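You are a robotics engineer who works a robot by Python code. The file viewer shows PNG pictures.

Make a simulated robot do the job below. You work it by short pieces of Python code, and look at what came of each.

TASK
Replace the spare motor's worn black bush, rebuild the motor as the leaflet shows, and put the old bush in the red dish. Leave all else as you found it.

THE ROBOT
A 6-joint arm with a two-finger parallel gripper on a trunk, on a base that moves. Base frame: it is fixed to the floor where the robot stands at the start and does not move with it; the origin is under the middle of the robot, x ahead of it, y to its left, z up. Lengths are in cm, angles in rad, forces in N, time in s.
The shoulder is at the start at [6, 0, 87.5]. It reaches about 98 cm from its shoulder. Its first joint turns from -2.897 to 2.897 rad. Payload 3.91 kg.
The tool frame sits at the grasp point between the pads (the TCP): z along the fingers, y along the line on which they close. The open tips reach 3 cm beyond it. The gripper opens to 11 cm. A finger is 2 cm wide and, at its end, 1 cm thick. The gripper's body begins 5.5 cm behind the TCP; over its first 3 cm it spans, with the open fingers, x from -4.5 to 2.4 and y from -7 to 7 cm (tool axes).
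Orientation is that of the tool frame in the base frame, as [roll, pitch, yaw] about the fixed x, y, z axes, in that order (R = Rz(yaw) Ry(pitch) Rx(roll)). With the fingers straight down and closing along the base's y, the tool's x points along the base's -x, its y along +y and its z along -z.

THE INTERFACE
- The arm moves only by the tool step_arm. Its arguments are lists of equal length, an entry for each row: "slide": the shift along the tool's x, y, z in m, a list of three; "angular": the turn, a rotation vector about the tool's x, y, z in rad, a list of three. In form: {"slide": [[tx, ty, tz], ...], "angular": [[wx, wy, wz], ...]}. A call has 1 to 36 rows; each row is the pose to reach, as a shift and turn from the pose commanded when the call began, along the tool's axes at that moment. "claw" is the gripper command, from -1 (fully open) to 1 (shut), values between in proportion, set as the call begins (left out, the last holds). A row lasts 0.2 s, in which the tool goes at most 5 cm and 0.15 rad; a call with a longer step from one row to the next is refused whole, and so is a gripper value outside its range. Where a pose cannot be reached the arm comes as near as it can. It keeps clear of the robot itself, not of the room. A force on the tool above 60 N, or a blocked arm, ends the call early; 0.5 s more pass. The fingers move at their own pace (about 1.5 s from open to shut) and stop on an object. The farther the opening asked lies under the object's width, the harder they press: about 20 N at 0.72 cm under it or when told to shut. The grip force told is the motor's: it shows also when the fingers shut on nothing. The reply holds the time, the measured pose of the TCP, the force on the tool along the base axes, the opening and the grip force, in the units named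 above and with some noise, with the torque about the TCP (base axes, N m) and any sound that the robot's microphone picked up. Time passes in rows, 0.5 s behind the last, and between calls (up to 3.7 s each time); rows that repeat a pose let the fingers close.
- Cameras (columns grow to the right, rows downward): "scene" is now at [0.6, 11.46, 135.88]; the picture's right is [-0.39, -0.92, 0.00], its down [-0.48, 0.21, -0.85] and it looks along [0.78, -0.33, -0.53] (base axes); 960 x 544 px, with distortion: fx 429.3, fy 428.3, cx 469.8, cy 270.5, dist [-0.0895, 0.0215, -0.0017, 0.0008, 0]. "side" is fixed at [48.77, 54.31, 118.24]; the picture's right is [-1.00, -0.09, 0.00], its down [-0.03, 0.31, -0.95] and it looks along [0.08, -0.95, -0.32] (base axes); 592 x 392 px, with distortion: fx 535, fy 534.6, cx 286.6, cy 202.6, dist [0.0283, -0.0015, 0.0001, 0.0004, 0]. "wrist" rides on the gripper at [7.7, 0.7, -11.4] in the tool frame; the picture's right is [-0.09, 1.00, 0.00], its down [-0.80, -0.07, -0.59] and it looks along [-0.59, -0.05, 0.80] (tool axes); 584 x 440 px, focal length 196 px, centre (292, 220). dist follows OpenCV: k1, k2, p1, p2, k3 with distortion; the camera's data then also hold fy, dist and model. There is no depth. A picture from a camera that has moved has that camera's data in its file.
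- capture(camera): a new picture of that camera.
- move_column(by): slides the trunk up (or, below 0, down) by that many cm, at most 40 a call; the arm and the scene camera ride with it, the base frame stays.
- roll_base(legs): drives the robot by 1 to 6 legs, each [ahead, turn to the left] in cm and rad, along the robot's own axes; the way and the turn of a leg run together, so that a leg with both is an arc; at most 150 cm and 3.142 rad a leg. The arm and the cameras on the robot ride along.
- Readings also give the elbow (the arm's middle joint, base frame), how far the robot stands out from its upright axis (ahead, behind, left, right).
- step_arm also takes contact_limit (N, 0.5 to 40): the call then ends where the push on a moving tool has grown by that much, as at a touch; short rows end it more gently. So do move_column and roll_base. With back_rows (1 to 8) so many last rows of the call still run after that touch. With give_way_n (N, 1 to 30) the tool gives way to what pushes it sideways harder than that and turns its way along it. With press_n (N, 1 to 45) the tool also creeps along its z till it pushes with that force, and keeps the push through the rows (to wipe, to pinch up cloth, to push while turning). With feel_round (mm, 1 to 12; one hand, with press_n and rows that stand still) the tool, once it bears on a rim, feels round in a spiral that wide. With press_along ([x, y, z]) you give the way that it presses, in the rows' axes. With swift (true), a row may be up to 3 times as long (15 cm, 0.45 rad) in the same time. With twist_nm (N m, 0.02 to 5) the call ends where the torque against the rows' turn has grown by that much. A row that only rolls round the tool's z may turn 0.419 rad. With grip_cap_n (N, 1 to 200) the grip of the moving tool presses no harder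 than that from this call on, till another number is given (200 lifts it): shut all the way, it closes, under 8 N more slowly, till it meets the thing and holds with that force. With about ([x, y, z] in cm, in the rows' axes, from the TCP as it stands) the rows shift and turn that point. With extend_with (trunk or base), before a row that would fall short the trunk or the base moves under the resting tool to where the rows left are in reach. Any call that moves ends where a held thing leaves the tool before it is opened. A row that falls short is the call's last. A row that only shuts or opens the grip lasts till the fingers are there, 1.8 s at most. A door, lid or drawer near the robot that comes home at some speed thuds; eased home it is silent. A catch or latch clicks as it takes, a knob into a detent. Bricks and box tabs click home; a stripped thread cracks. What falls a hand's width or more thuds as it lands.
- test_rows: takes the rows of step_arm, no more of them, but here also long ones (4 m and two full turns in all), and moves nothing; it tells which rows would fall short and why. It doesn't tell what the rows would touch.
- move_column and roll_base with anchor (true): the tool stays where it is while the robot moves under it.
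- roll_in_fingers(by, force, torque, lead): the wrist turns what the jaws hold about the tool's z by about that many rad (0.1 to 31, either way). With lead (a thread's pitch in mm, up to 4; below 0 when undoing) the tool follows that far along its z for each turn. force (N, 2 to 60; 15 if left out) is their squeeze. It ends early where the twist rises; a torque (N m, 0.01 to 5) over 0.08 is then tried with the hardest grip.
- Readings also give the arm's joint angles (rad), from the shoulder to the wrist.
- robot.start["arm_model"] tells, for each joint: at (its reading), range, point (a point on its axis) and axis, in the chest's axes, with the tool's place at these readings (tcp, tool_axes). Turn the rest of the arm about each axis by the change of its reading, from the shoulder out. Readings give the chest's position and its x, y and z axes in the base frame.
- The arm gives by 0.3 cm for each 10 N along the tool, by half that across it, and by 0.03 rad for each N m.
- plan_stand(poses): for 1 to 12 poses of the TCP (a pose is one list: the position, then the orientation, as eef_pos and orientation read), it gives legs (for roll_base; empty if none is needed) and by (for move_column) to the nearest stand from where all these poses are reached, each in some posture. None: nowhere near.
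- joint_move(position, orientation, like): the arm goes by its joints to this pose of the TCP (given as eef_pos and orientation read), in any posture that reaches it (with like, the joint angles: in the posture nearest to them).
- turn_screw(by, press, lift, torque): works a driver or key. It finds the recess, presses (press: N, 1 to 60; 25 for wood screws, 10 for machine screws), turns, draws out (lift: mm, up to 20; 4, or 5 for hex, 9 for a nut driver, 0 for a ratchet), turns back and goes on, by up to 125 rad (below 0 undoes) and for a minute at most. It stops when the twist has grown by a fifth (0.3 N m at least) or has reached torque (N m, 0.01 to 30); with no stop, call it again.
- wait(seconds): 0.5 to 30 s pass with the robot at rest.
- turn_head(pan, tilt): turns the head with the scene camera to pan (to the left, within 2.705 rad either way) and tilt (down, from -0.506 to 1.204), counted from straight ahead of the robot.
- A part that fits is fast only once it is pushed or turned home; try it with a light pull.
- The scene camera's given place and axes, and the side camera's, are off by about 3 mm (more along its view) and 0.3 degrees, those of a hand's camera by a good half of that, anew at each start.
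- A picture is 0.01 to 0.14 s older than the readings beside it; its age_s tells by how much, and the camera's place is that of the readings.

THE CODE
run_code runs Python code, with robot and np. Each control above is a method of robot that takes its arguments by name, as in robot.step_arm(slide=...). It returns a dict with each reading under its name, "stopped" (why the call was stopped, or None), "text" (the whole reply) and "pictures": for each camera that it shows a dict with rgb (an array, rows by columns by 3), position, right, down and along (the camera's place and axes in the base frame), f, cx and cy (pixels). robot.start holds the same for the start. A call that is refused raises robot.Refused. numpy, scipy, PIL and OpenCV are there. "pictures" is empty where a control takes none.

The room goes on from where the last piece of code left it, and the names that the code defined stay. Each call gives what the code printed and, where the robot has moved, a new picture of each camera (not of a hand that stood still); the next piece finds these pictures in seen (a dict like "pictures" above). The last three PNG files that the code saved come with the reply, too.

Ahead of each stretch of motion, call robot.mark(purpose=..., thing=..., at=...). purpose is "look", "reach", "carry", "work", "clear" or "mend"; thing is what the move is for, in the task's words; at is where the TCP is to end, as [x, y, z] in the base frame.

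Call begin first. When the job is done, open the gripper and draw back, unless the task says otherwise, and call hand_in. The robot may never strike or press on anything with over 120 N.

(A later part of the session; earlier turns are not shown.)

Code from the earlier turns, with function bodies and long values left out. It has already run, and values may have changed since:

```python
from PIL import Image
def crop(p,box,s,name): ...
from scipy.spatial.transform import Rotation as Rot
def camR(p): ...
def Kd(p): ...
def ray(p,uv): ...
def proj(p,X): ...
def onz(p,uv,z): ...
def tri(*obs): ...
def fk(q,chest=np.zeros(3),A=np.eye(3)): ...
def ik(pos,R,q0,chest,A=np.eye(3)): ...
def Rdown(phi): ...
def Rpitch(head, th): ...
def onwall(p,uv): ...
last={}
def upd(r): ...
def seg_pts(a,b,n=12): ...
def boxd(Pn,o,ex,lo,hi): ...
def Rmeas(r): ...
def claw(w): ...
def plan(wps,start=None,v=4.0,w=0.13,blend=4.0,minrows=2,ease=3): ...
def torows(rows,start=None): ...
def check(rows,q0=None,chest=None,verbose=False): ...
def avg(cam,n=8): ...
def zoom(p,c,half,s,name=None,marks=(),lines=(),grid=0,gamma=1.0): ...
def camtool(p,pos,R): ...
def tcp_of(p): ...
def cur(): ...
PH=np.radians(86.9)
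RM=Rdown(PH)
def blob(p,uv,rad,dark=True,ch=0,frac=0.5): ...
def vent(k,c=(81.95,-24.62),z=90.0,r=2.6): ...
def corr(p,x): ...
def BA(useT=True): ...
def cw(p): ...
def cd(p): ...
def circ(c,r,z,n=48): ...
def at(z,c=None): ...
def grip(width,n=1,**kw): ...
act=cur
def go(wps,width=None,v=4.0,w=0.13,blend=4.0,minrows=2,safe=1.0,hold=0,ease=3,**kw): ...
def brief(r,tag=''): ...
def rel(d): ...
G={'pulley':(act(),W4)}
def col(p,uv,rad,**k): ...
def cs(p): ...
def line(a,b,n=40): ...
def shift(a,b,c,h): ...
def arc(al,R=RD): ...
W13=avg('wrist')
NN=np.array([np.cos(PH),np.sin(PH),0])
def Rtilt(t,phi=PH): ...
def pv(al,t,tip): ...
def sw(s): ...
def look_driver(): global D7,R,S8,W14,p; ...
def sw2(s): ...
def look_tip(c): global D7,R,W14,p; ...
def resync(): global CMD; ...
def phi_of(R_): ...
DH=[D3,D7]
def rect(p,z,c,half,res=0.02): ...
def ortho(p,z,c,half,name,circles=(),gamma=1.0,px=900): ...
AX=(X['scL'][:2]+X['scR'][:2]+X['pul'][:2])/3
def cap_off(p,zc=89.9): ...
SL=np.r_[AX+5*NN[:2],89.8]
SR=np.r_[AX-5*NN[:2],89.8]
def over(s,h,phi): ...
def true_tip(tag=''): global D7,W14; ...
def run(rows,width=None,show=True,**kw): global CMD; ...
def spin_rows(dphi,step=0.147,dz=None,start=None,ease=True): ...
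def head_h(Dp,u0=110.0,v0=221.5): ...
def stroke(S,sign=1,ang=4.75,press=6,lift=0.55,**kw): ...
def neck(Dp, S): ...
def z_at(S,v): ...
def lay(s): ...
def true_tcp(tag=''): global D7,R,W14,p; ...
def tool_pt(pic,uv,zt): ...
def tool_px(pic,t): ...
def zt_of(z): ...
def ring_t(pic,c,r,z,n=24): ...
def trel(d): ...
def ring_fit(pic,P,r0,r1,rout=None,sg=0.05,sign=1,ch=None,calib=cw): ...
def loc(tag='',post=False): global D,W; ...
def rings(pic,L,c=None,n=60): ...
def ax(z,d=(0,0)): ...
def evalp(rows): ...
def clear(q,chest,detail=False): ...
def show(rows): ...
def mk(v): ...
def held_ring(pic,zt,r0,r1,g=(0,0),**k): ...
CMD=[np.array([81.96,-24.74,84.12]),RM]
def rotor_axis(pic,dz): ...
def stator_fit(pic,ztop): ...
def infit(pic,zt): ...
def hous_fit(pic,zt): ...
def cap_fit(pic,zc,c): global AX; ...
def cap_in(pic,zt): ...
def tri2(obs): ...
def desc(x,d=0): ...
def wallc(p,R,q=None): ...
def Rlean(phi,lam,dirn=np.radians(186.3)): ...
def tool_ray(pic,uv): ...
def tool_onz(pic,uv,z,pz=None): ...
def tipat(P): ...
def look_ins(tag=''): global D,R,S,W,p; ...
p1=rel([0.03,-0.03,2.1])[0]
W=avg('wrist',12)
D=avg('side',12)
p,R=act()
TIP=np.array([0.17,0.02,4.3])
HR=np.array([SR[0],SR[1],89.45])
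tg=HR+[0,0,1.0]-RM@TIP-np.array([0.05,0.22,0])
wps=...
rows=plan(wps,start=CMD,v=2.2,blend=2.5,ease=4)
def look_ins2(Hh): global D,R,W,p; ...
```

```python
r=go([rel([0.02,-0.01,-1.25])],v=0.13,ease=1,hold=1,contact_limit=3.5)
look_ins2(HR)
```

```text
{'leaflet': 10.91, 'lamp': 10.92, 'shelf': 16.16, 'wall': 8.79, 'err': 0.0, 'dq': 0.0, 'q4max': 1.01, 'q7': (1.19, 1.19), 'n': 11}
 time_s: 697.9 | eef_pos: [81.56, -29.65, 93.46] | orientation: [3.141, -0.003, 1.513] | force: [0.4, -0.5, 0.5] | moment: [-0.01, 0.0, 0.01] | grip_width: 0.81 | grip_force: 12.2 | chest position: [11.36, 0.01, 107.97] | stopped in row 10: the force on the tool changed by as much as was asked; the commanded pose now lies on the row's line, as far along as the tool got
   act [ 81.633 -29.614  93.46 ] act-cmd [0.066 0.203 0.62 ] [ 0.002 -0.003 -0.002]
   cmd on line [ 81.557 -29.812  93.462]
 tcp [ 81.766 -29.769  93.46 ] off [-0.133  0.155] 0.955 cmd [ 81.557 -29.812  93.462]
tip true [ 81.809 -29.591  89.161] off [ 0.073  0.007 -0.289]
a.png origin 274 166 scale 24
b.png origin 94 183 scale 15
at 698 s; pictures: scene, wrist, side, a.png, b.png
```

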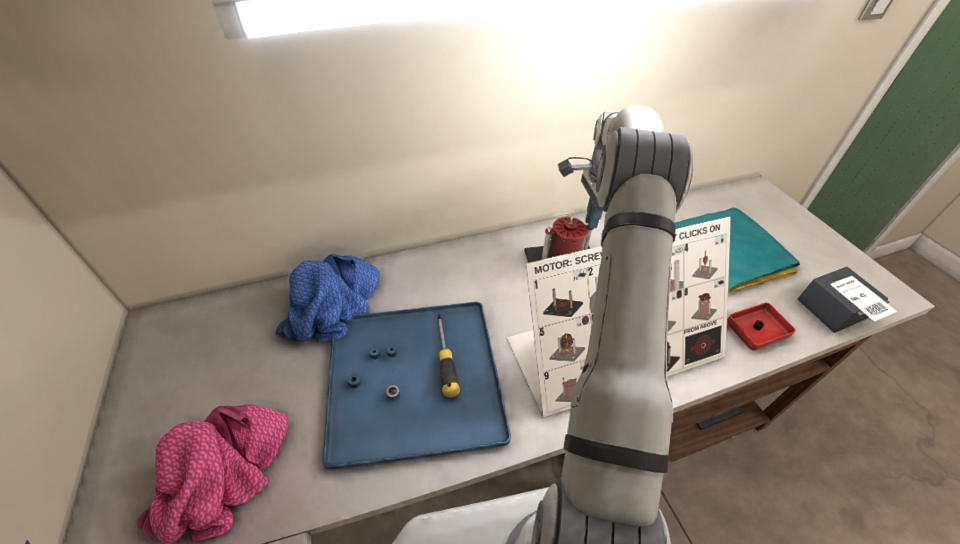

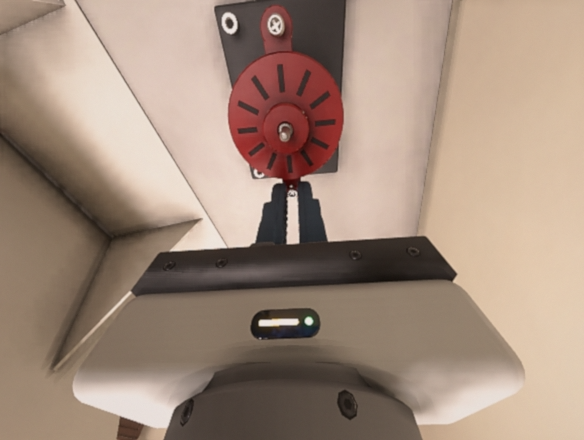

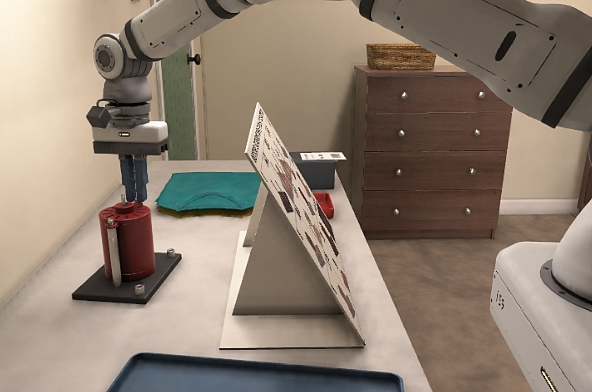

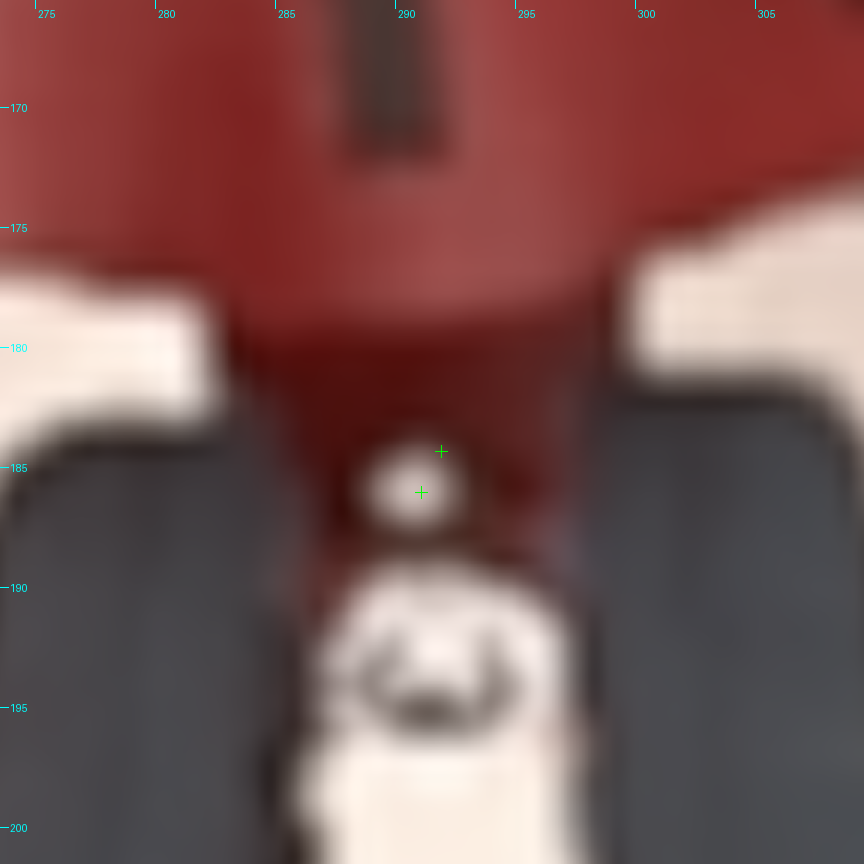

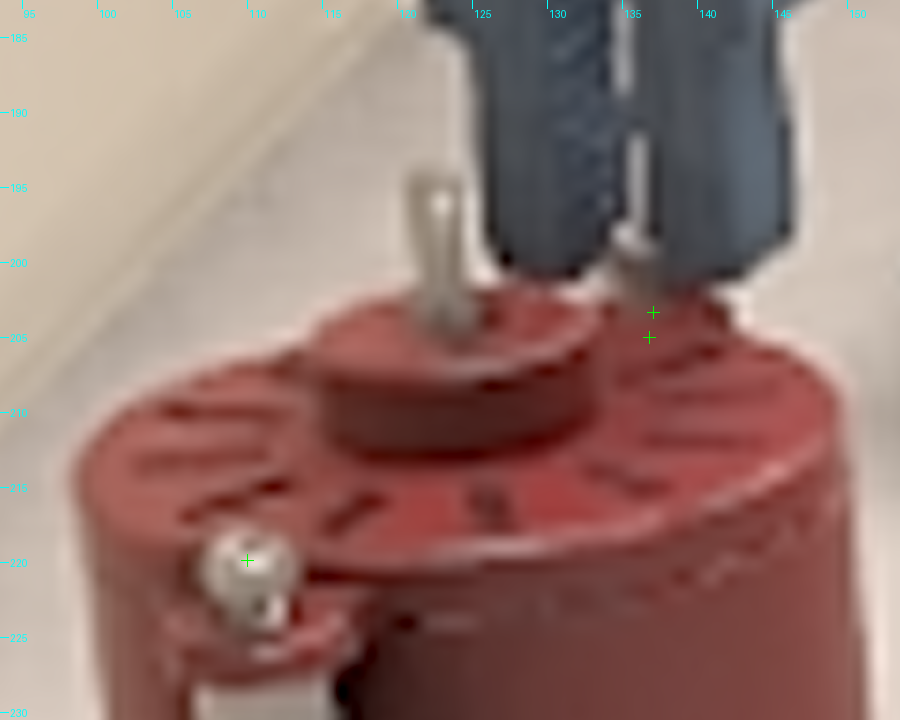

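```python
r=go([rel([-0.04,0.0,-0.38])],v=0.08,ease=1,hold=2,contact_limit=4.0)
look_ins2(HR)
```

```text
{'leaflet': 11.07, 'lamp': 11.07, 'shelf': 16.35, 'wall': 8.8, 'err': 0.0, 'dq': 0.0, 'q4max': 1.02, 'q7': (1.19, 1.19), 'n': 6}
 time_s: 699.6 | eef_pos: [81.72, -29.71, 92.99] | orientation: [3.14, -0.003, 1.513] | force: [1.9, -1.2, 2.1] | mean force: [2.29, -0.93, 2.5] | moment: [0.0, -0.06, 0.0] | grip_width: 0.81 | grip_force: 12.1 | chest position: [11.38, -0.0, 107.97]
   act [ 81.547 -29.722  93.01 ] act-cmd [ 0.03   0.09  -0.072] [-0.    -0.003 -0.002]
 tcp [ 81.688 -29.657  93.01 ] off [-0.142 -0.065] 0.952 cmd [ 81.517 -29.812  93.082]
tip true [ 81.729 -29.49   88.71 ] off [-0.006  0.108 -0.74 ]
a.png origin 274 166 scale 24
b.png origin 94 183 scale 15
at 700 s; pictures: scene, wrist, side, a.png, b.png
```

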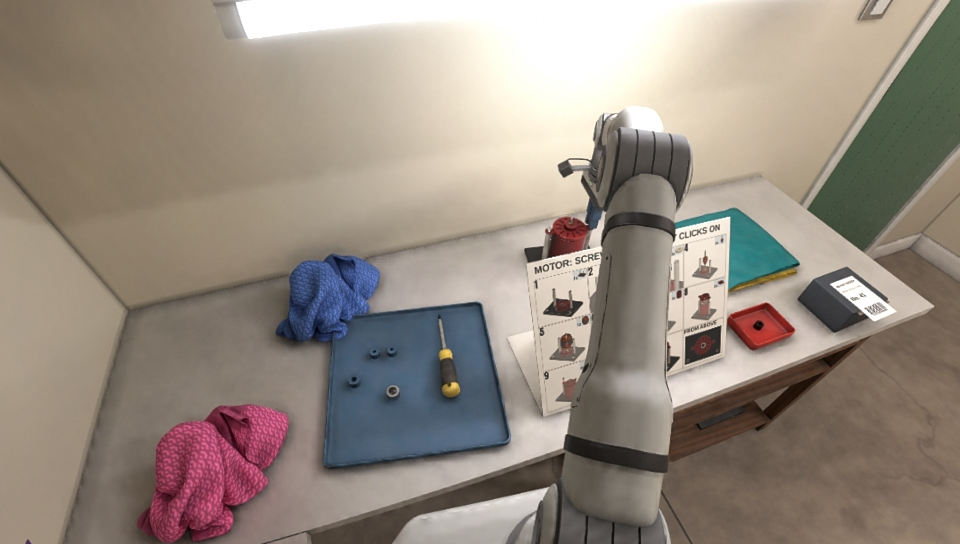

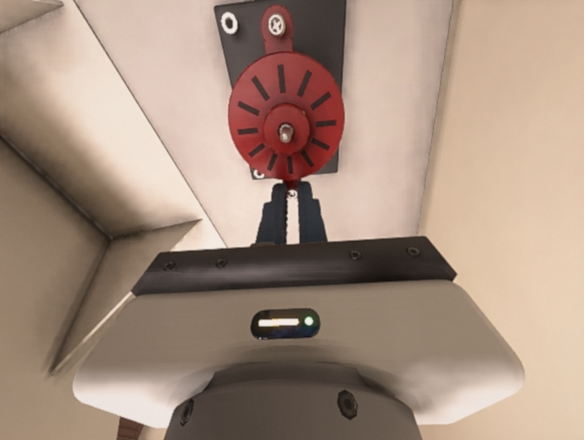

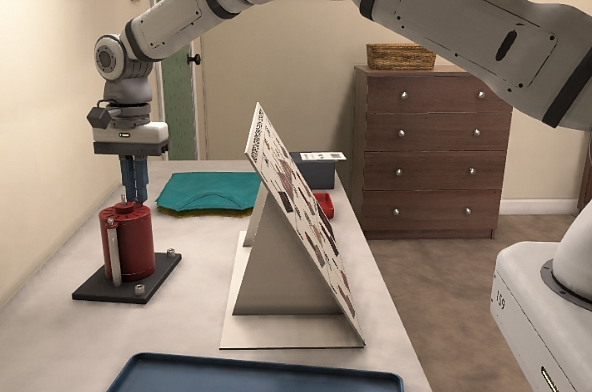

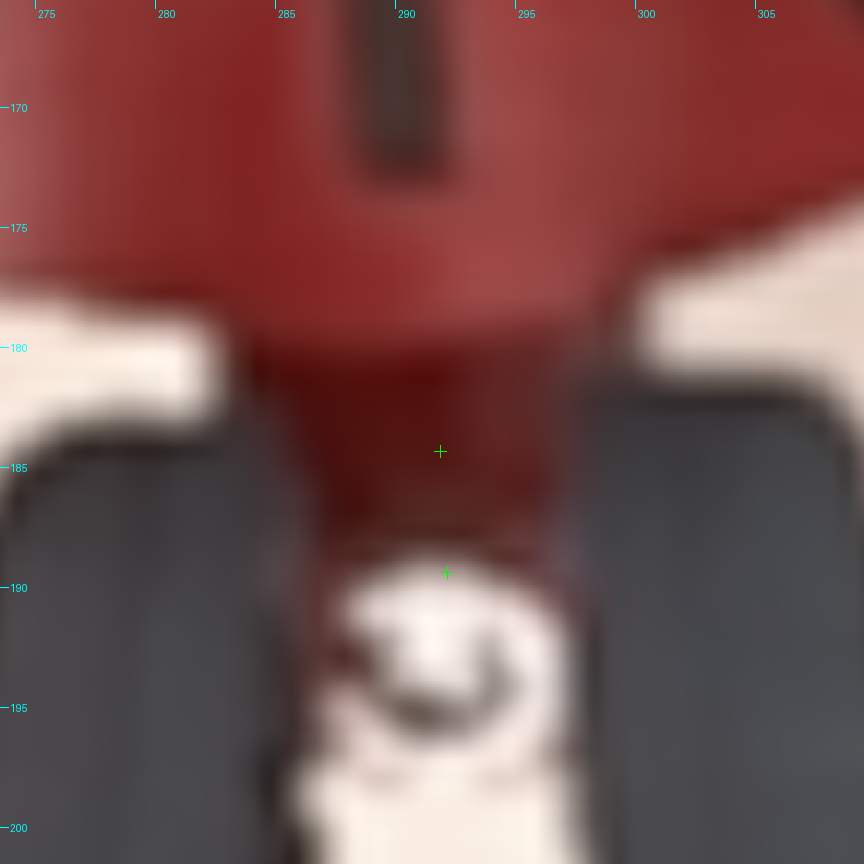

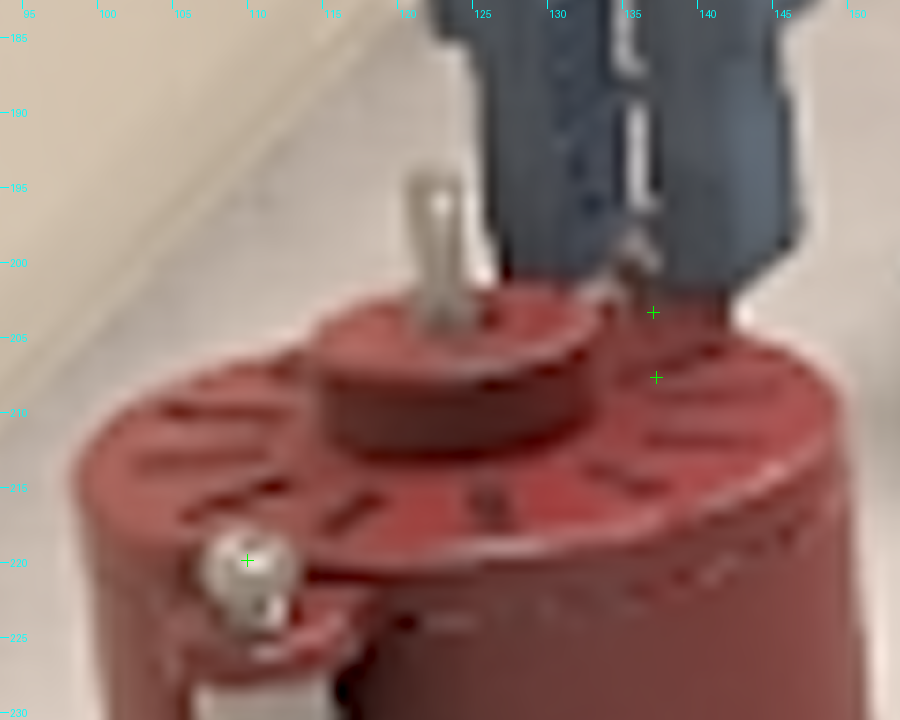

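```python
print(len(DH))
ims=[zoom(x,(122,208),(26,22),10,grid=0,gamma=0.7) for x in [DH[0],DH[len(DH)//2],DH[-1],D]]
w_,h_=ims[0].size;M=Image.new('RGB',(2*w_,2*h_))
for i,im in enumerate(ims): M.paste(im,((i%2)*w_,(i//2)*h_))
M.save('a.png')
ims=[zoom(x,(290,160),(45,45),6,gamma=0.8) for x in [G['scR'][1],W]]
w_,h_=ims[0].size;M=Image.new('RGB',(2*w_,h_))
for i,im in enumerate(ims): M.paste(im,(i*w_,0))
M.save('b.png')
print([head_h(x,*proj(cd(x),SL)) for x in DH],head_h(D,*proj(cd(D),SL)))
```

```text
13
[222.23, 220.73, 220.82, 220.52, 220.62, 220.41, 220.33, 220.42, 220.43, 220.38, 220.43, 220.43, 220.39] 220.48
at 700 s; pictures: a.png, b.png
```

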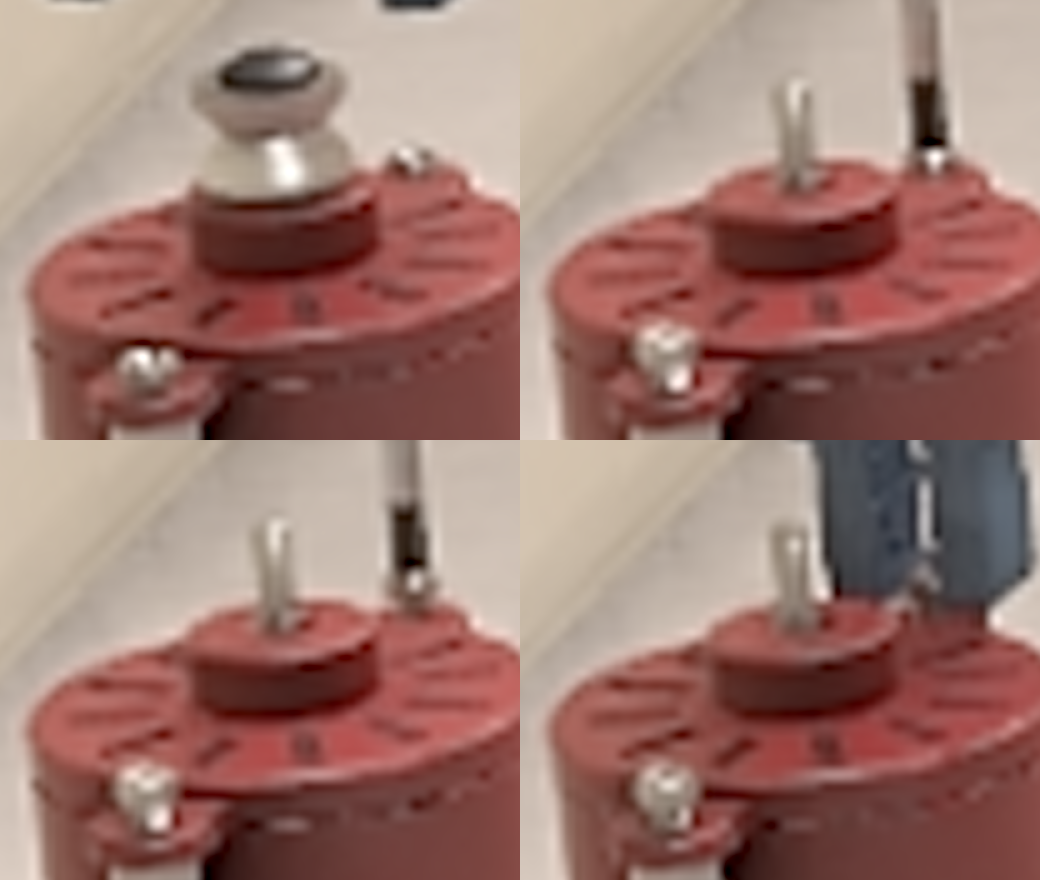

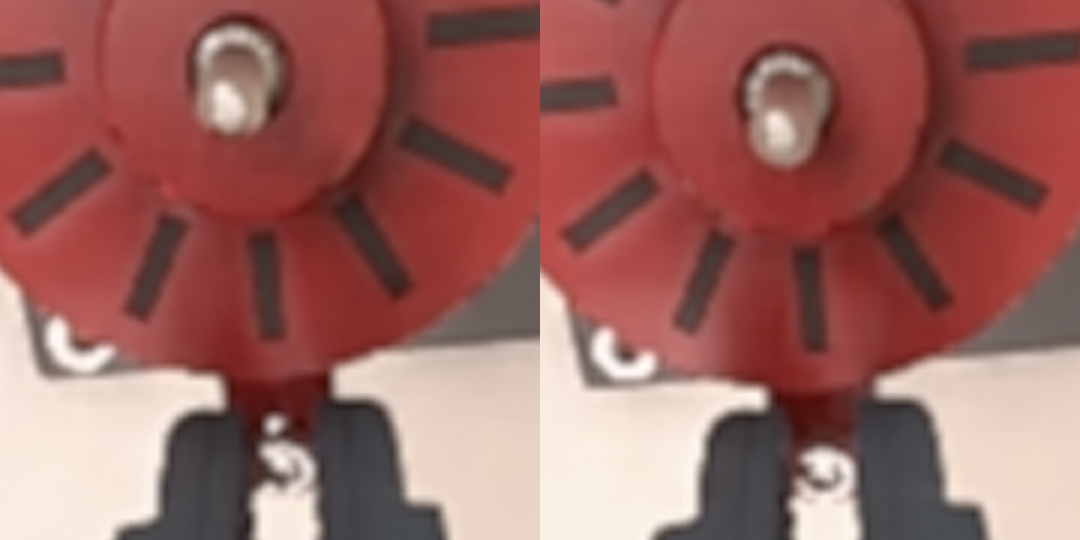

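```python
robot.mark(purpose='clear',thing='far screw',at=[81.7,-29.0,98.0])
r=grip(1.8,n=2)
r=go([rel([0.05,-0.1,3.0]),rel([0,1.5,5.0])],v=2,blend=1.5,ease=2)
W=avg('wrist',12);D=avg('side',12);S=avg('scene',12)
ims=[zoom(x,(122,208),(26,22),10,grid=0,gamma=0.7) for x in [DH[-1],D]]
w_,h_=ims[0].size;M=Image.new('RGB',(2*w_,h_))
for i,im in enumerate(ims): M.paste(im,(i*w_,0))
M.save('a.png')
zoom(W,(290,130),(50,65),8,'b.png',grid=10,marks=proj(cw(W),[SL+[0,0,0.4],SR+[0,0,0.4]]))
zoom(S,(445,355),(30,50),10,'c.png',grid=10)
print(cap_fit(W,89.9,AX))
```

```text
time_s: 700.4 | eef_pos: [81.64, -29.71, 92.87] | orientation: [3.141, -0.003, 1.513] | force: [0.1, 0.2, -0.8] | mean force: [0.43, -0.35, 0.53] | moment: [0.01, 0.0, -0.01] | grip_width: 1.83 | grip_force: 0.1 | chest position: [11.37, -0.0, 107.96]
   at [ 81.589 -29.719  92.862]
{'leaflet': 11.33, 'lamp': 9.72, 'shelf': 14.64, 'wall': 8.67, 'err': 0.0, 'dq': 0.03, 'q4max': 1.02, 'q7': (1.19, 1.21), 'n': 5}
 time_s: 701.8 | eef_pos: [81.54, -28.19, 98.03] | orientation: [3.14, -0.003, 1.513] | force: [-0.6, -1.0, 0.3] | moment: [-0.03, 0.01, 0.02] | grip_width: 1.83 | grip_force: 0.0 | chest position: [11.39, -0.01, 107.96]
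   act [ 81.576 -28.226  98.187] act-cmd [0.06  0.086 0.105] [ 0.    -0.002 -0.003]
b.png origin 240 65 scale 8
c.png origin 415 305 scale 10
(array([ 81.953, -24.637]), np.float64(0.00011811616199331), np.float64(-0.35))
at 702 s; pictures: scene, wrist, side, a.png, b.png, c.png
```

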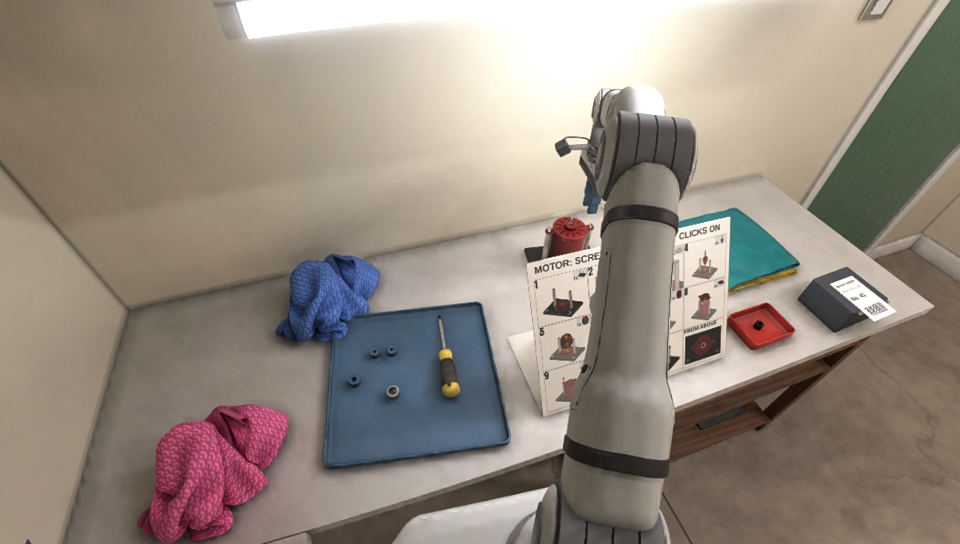

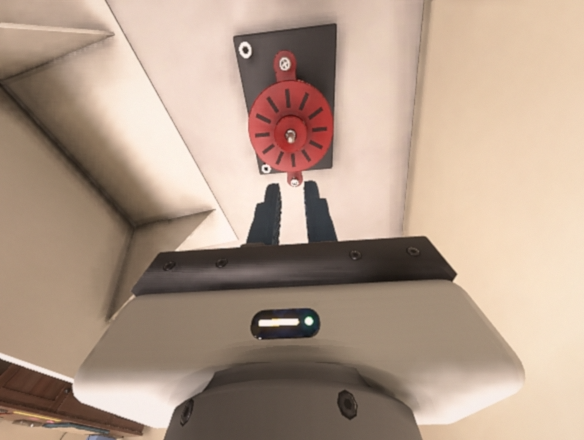

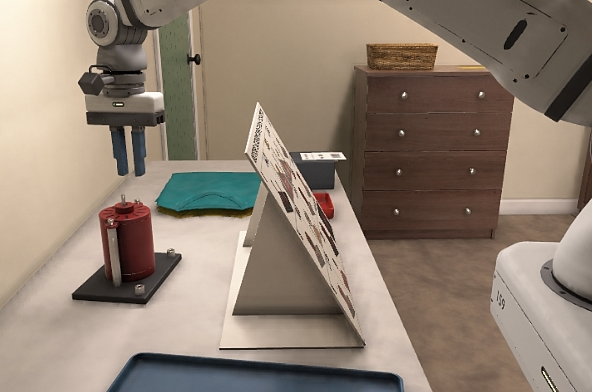

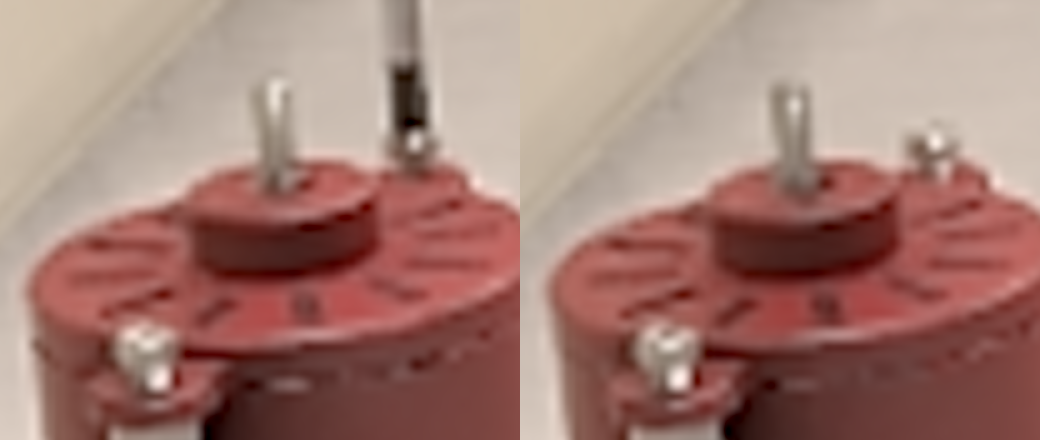

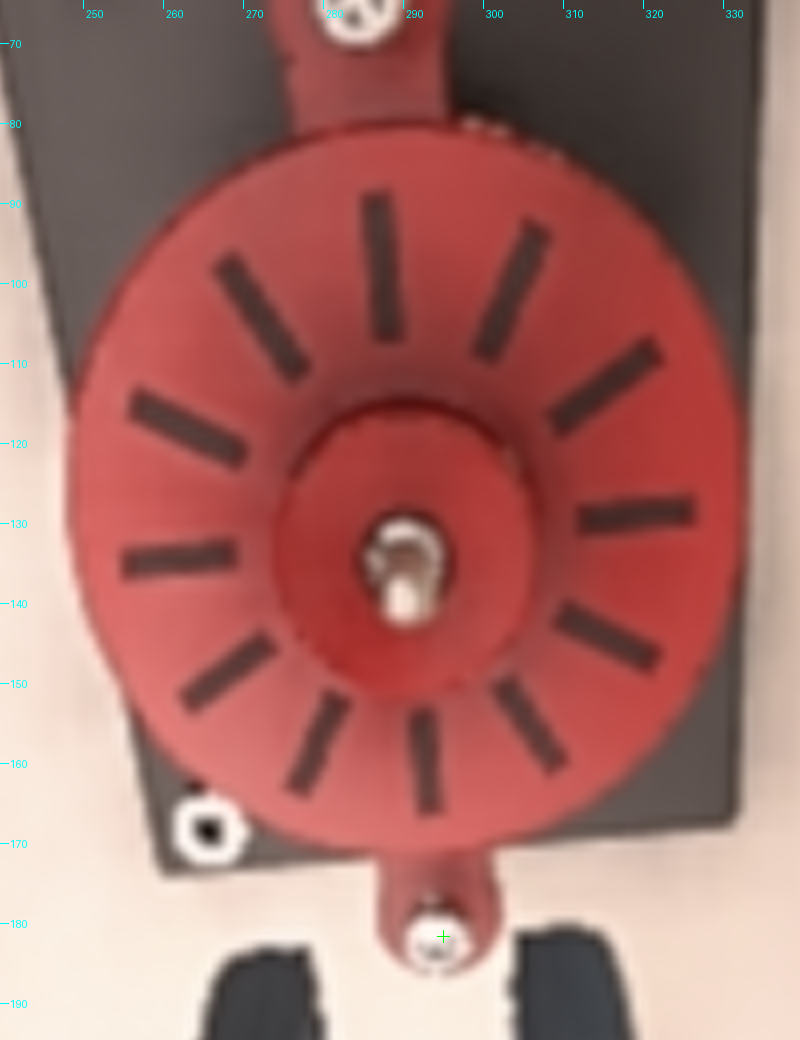

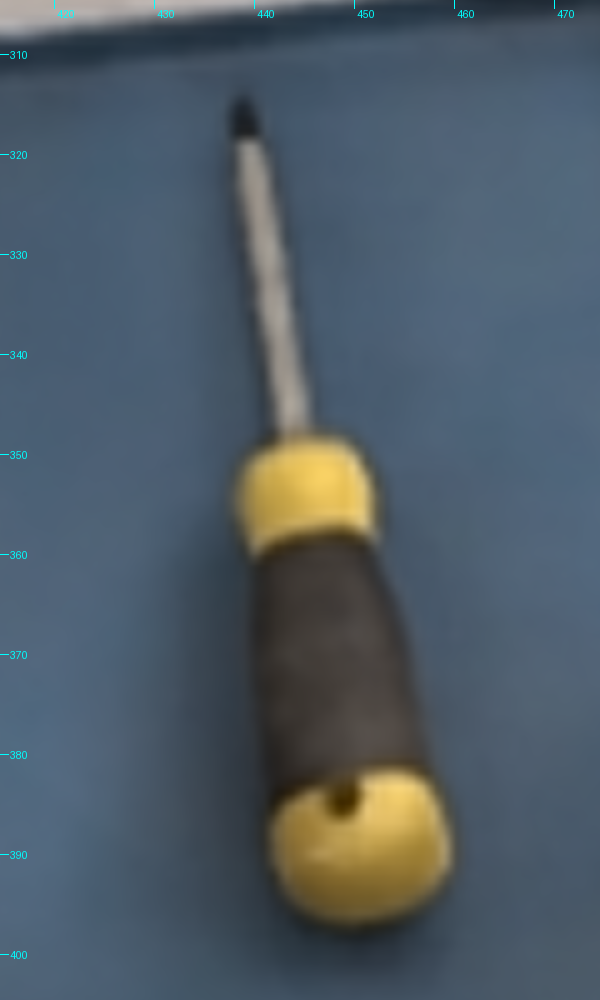

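```python
import linecache
ks=sorted([k for k in linecache.cache if k.startswith('code')],key=lambda s:int(s[4:]))
src={k:''.join(linecache.getlines(k)) for k in ks}
for k in ks:
    s=src[k]
    if any(w_ in s for w_ in ('driver','pv(','lay(','stroke(')): print(k,len(s),[l[:90] for l in s.split('\n') if 'mark(' in l][:2])
```

```text
code3 1228 []
code4 1948 []
code9 2366 []
code23 394 ["robot.mark(purpose='clear',thing='pulley',at=[54,20,85.5])", "robot.mark(purpose='reach',thing='screwdriver handle',at=[53.6,8.67,81.5])"]
code26 432 ["robot.mark(purpose='work',thing='stand the screwdriver up in the grip',at=[55.0,8.2,88.5])"]
code27 348 ["robot.mark(purpose='mend',thing='screwdriver handle',at=[55.2,8.2,81.55])"]
code29 219 ["robot.mark(purpose='mend',thing='screwdriver handle',at=[57.0,8.5,81.55])"]
code30 724 []
code31 346 ["robot.mark(purpose='carry',thing='screwdriver to the motor',at=wps[-1][0].tolist())"]
code33 754 ["robot.mark(purpose='work',thing='swing the screwdriver in line with the fingers',at=pv(np."]
code36 443 []
code38 372 ["robot.mark(purpose='mend',thing='screwdriver: re-grip in line with the fingers',at=[82.4,-"]
code39 32 []
code41 248 []
code42 659 ["robot.mark(purpose='carry',thing='screwdriver to the near screw',at=(SL+[0,0,0.8+LT]).toli"]
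code48 591 ["robot.mark(purpose='mend',thing='screwdriver back onto the near screw',at=(SL+[0,0,17.3])."]
code49 416 []
code52 1109 []
code53 487 ["robot.mark(purpose='carry',thing='screwdriver to the far screw',at=(SR+[0,0,17.2]).tolist("]
code56 546 []
code57 128 []
code58 156 []
code60 148 []
code61 1032 ["robot.mark(purpose='carry',thing='screwdriver back to the tray',at=[55.2,8.4,81.6])"]
code62 908 []
code64 258 []
code67 146 ["robot.mark(purpose='clear',thing='screwdriver',at=[53.6,8.6,87])"]
code165 457 []
code166 627 []
code192 314 ["    if any(w_ in s for w_ in ('driver','pv(','lay(','stroke(')): print(k,len(s),[l[:90] fo"]
at 702 s; pictures: none, as the robot has not moved
```

```python
tp_=onz(cs(S),(438.8,314.2),78.65);kn_=onz(cs(S),(450.6,389.2),80.0);fe_=onz(cs(S),(445.2,354),79.6)
print(tp_,fe_,kn_,np.linalg.norm(tp_-kn_),np.arctan2(*(tp_-kn_)[[1,0]]))
hdg=np.arctan2(*(tp_-kn_)[[1,0]]);U=np.array([np.cos(hdg),np.sin(hdg),0])
gp=np.r_[(tp_-15.6*U)[:2],81.6];RD3=Rdown(np.pi+hdg);print(gp)
DT=np.array([-15.6,0,2.7])   # tip in tool axes, as last time
tl=np.r_[(SL+4.1*NN)[:2],78.0]
Rh=Rtilt(np.radians(77),PH+np.pi)
wps=[(gp+[0.3,0,6.5],RD3),(np.array([68,3,93.5]),Rtilt(np.radians(28),np.radians(212))),(np.array([80,-10,97.]),Rtilt(np.radians(66),np.radians(256))),(tl+[0,1.2,1.3]-Rh@DT,Rh)]
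rows=plan(wps,start=(gp,RD3),v=3.5,w=0.12,blend=3)
qg=ik(gp,RD3,np.array([-0.2,0.5,0,2.0,0,0.6,0.3]),np.array(last['chest position']))[0]
print(qg,check(rows,q0=qg))
for p_,R_ in rows[::2]: print(p_,p_+R_@DT)
print(rows[-1][0])
```

```text
[71.431  8.014 78.65 ] [60.238  8.371 79.6  ] [51.967  8.679 80.   ] 19.522223060115035 -0.03414408413951612
[55.84   8.547 81.6  ]
[-0.219  0.658  0.     2.259 -0.     0.225  0.254] {'leaflet': 4.96, 'lamp': 5.47, 'shelf': 9.56, 'wall': 4.85, 'err': 0.0, 'dq': 0.14, 'q4max': 2.26, 'q7': (-0.82, 0.25), 'n': 22}
[55.882  8.547 82.496] [71.472  8.014 79.796]
[56.383  8.412 87.239] [71.973  7.88  84.539]
[59.482  6.984 89.622] [74.458  8.826 84.828]
[63.065  5.308 91.253] [76.659  9.437 84.267]
[66.646  3.629 92.882] [78.182  9.66  83.872]
[69.717  1.14  94.001] [79.021  8.014 83.192]
[72.474 -1.847 94.805] [79.542  4.949 82.375]
[75.232 -4.835 95.609] [79.987  1.307 81.813]
[77.989 -7.822 96.414] [80.48  -2.878 81.581]
[ 80.555 -11.227  96.521] [81.241 -8.107 81.014]
[ 82.172 -14.604  95.323] [ 82.293 -13.387  79.538]
[ 82.451 -15.196  95.108]
at 702 s; pictures: none, as the robot has not moved
```

```python
robot.mark(purpose='reach',thing='screwdriver handle',at=[float(v) for v in gp])
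hv=gp+[-0.1,-0.15,3.2]
wps=[(np.array([79,-15,98.5]),Rdown(np.radians(100))),(np.array([68,5,94.]),Rdown(np.radians(140))),(hv+[1.0,0,3.5],RD3),(hv,RD3)]
r=go(wps,width=4.8,blend=3,hold=1,grip_cap_n=200)
W=avg('wrist',12);p,R=act()
zoom(W,(292,180),(45,60),8,'a.png',grid=10,gamma=0.7,marks=proj(cw(W),[np.r_[gp[:2],79.95],kn_,fe_]))
zoom(W13,(292,180),(45,60),8,'b.png',grid=10,gamma=0.7)
```

```text
{'leaflet': 4.55, 'lamp': 6.19, 'shelf': 10.61, 'wall': 8.73, 'err': 0.0, 'dq': 0.11, 'q4max': 2.27, 'q7': (0.24, 1.2), 'n': 18}
 time_s: 705.8 | eef_pos: [55.9, 8.55, 85.08] | orientation: [3.137, 0.0, 3.105] | force: [-0.1, 0.5, -0.8] | moment: [0.0, -0.02, -0.03] | grip_width: 4.82 | grip_force: 0.0 | chest position: [11.38, 0.01, 107.96]
   act [55.839  8.5   84.958] act-cmd [0.099 0.103 0.158] [ 0.006 -0.002 -0.002]
a.png origin 247 120 scale 8
b.png origin 247 120 scale 8
at 706 s; pictures: scene, wrist, side, a.png, b.png
```

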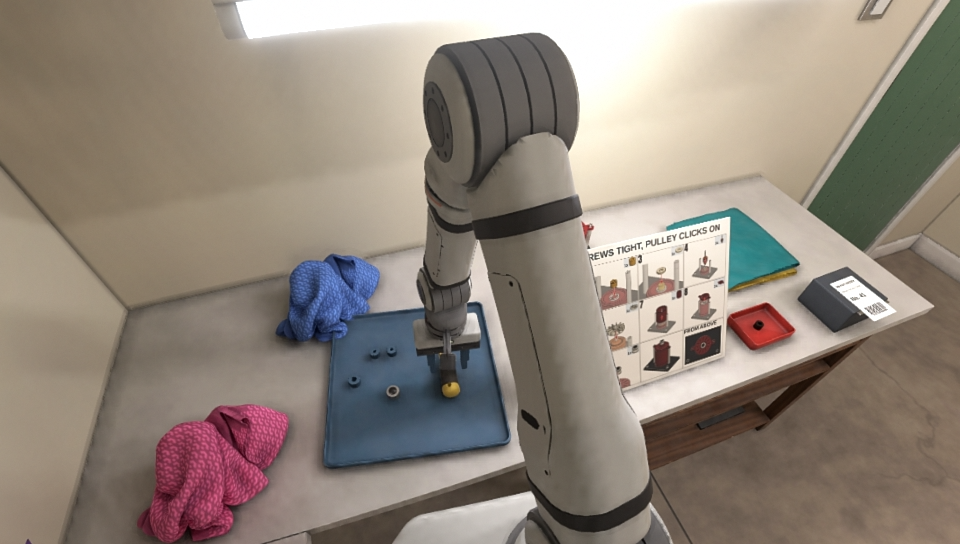

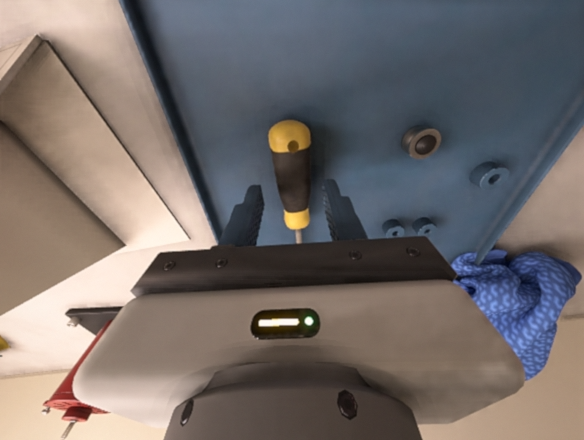

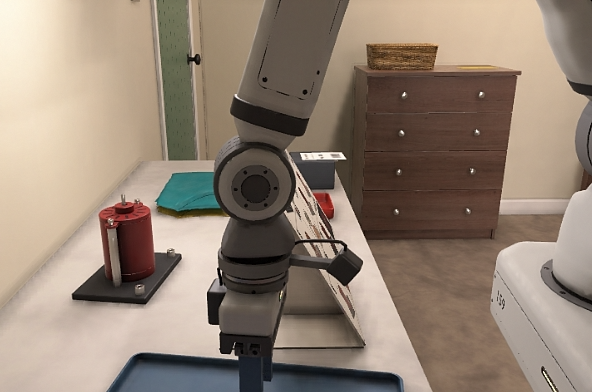

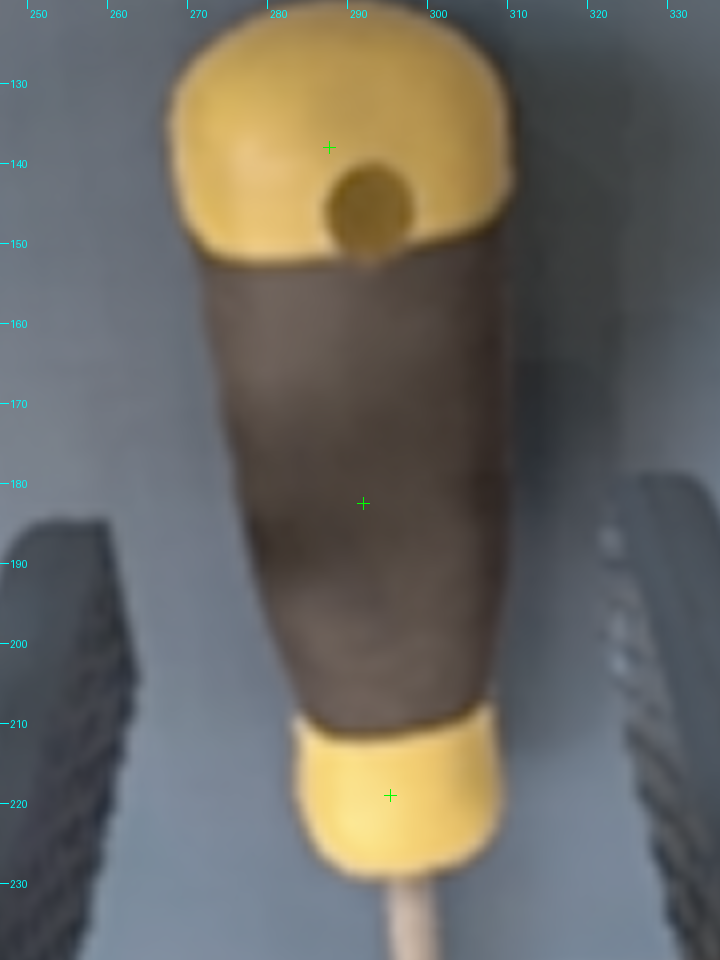

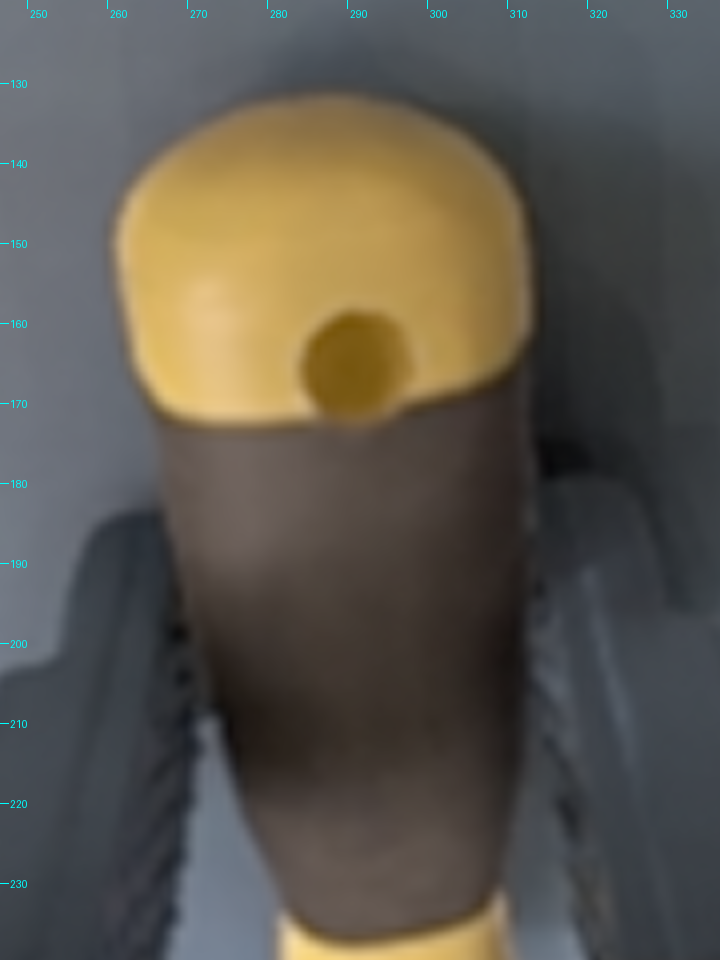

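```python
a=tool_onz(W,(292.8,146),81.55,84.98);b=tool_pt(W13,(291,165.5),-0.05);print(a,b)
k=tool_onz(W,(289.2,138),79.95,84.98);f=tool_onz(W,(296.5,218),79.6,84.98);bl=tool_onz(W,(298.7,240),79.4,84.98);print(k,f,bl)
ang=np.arctan2(k[1]-f[1],k[0]-f[0]);dx=a[0]-b[0];dy=k[1]+(dx-k[0])*np.tan(ang);print(dx,dy,ang)
Rn=CMD[1]@Rot.from_rotvec([0,0,ang]).as_matrix();p1=trel([dx,dy,0])[0]
r=go([(np.r_[p1[:2],83.2],Rn),(np.r_[p1[:2],81.45],Rn)],v=0.6,ease=2,blend=0.5,width=4.3,contact_limit=4)
if not r['stopped']: r=grip(0,n=1)
W=avg('wrist',12);p,R=act()
zoom(W,(292,180),(45,60),8,'a.png',grid=10,gamma=0.7)
```

```text
[3.666 0.388 3.43 ] [ 3.541  0.262 -0.05 ]
[3.852 0.12  5.03 ] [-4.282  0.122  5.38 ] [-7.599  0.143  5.58 ]
0.1254720659333035 0.12127788868173986 -0.00021369574233232432
{'leaflet': 5.21, 'lamp': 7.1, 'shelf': 9.87, 'wall': 33.35, 'err': 0.0, 'dq': 0.01, 'q4max': 2.27, 'q7': (0.25, 0.25), 'n': 8}
 time_s: 707.8 | eef_pos: [55.81, 8.79, 81.8] | orientation: [3.137, -0.001, 3.105] | force: [0.7, 0.6, 0.0] | moment: [-0.01, 0.0, 0.03] | grip_width: 4.32 | grip_force: 0.0 | chest position: [11.38, -0.0, 107.96]
   act [55.906  8.823 81.674] act-cmd [0.287 0.301 0.224] [ 0.007  0.001 -0.002]
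 time_s: 708.4 | eef_pos: [55.82, 8.8, 81.82] | orientation: [3.137, -0.001, 3.105] | force: [-0.2, 0.2, 0.5] | mean force: [-0.14, -0.18, 0.03] | moment: [0.02, 0.04, 0.02] | grip_width: 3.3 | grip_force: 20.6 | chest position: [11.37, -0.0, 107.96]
   at [55.909  8.841 81.693]
a.png origin 247 120 scale 8
at 708 s; pictures: scene, wrist, side, a.png
```

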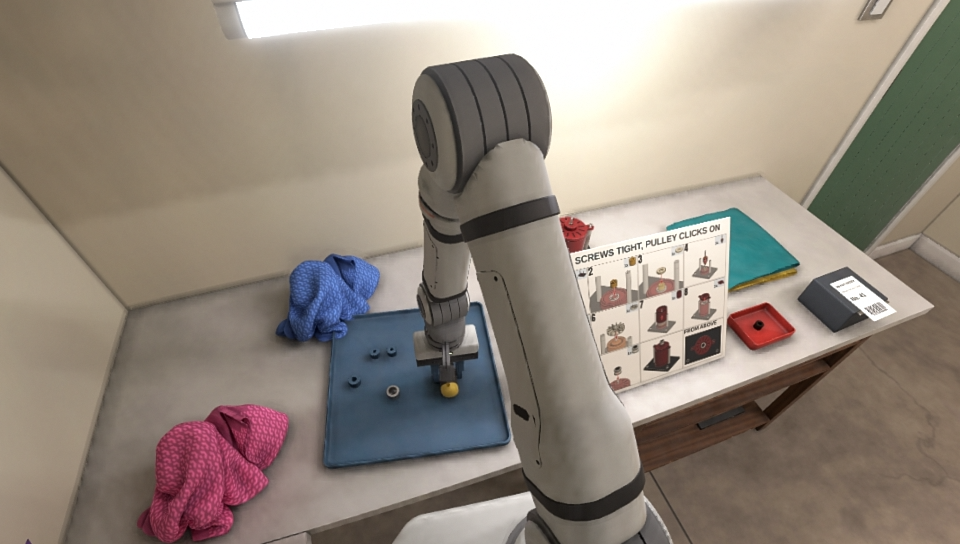

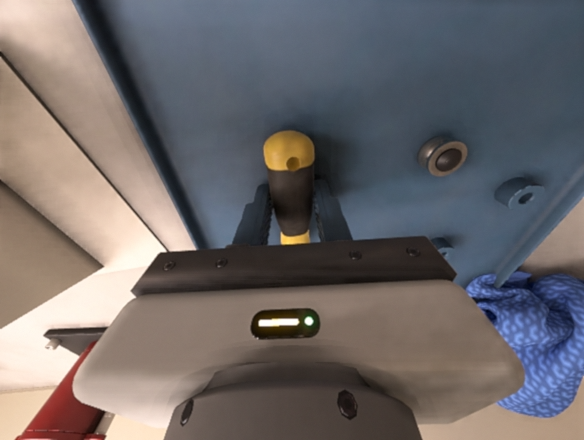

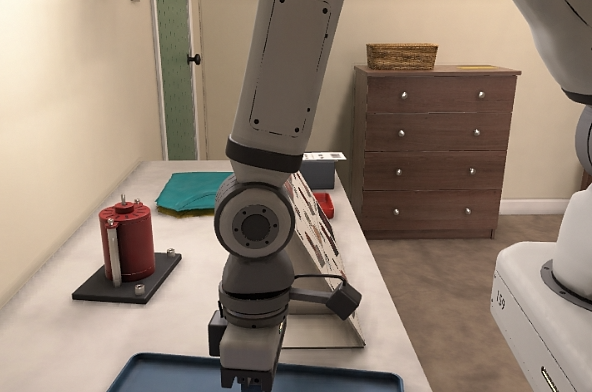

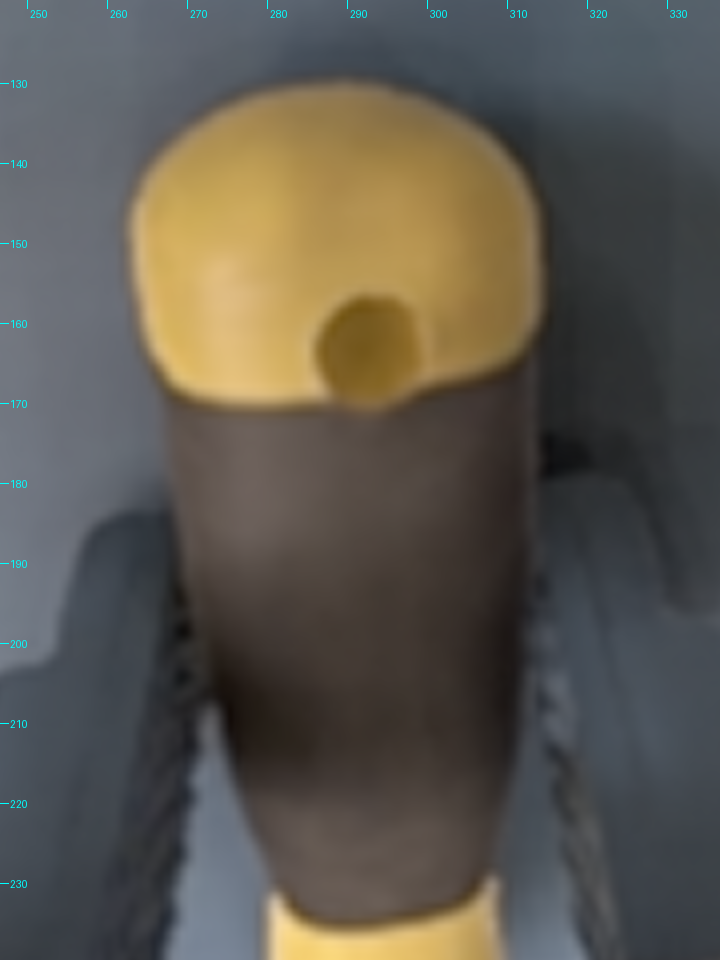

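```python
DT=np.array([-15.6,0,3.1]);Rh=Rtilt(np.radians(77.5),PH+np.pi);gp=CMD[0].copy()
end=tl+[0,1.0,1.3]-Rh@DT
robot.mark(purpose='carry',thing='screwdriver to the motor',at=[float(v) for v in end])
wps=[(gp+[0.3,0,6.5],CMD[1]),(np.array([68,3,94.0]),Rtilt(np.radians(28),np.radians(212))),(np.array([80,-9.5,97.3]),Rtilt(np.radians(66),np.radians(256))),(end,Rh)]
r=go(wps,v=3.2,w=0.11,blend=3,hold=1)
def look_d2(pts):
    global D,S,W,p,R
    D=avg('side',10);S=avg('scene',10);W=avg('wrist',10);p,R=act();a_=[p+R@np.array(v) for v in pts]
    zoom(D,(100,240),(50,85),6,'a.png',grid=10,gamma=0.8,marks=proj(cd(D),a_))
    zoom(S,(535,235),(40,50),10,'b.png',grid=10,gamma=0.8,marks=proj(cs(S),a_))
    zoom(W,(292,190),(55,60),8,'c.png',grid=10,gamma=0.8,marks=proj(cw(W),a_))
look_d2([(3.9,0,1.6),(0,0,1.9),(-4.3,0,2.23),(-15.6,0,3.1)])
```

```text
{'leaflet': 4.89, 'lamp': 5.48, 'shelf': 9.57, 'wall': 4.78, 'err': 0.0, 'dq': 0.13, 'q4max': 2.27, 'q7': (-0.82, 0.25), 'n': 24}
 time_s: 713.8 | eef_pos: [82.63, -14.65, 95.12] | orientation: [3.118, -1.346, -1.598] | force: [0.3, 0.1, -0.3] | moment: [0.02, 0.01, -0.01] | grip_width: 3.27 | grip_force: 19.6 | chest position: [11.38, -0.0, 107.96]
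   act [ 82.601 -14.624  95.017] act-cmd [ 0.121  0.245 -0.184] [0.005 0.005 0.004]
a.png origin 50 155 scale 6
b.png origin 495 185 scale 10
c.png origin 237 130 scale 8
at 714 s; pictures: scene, wrist, side, a.png, b.png, c.png
```

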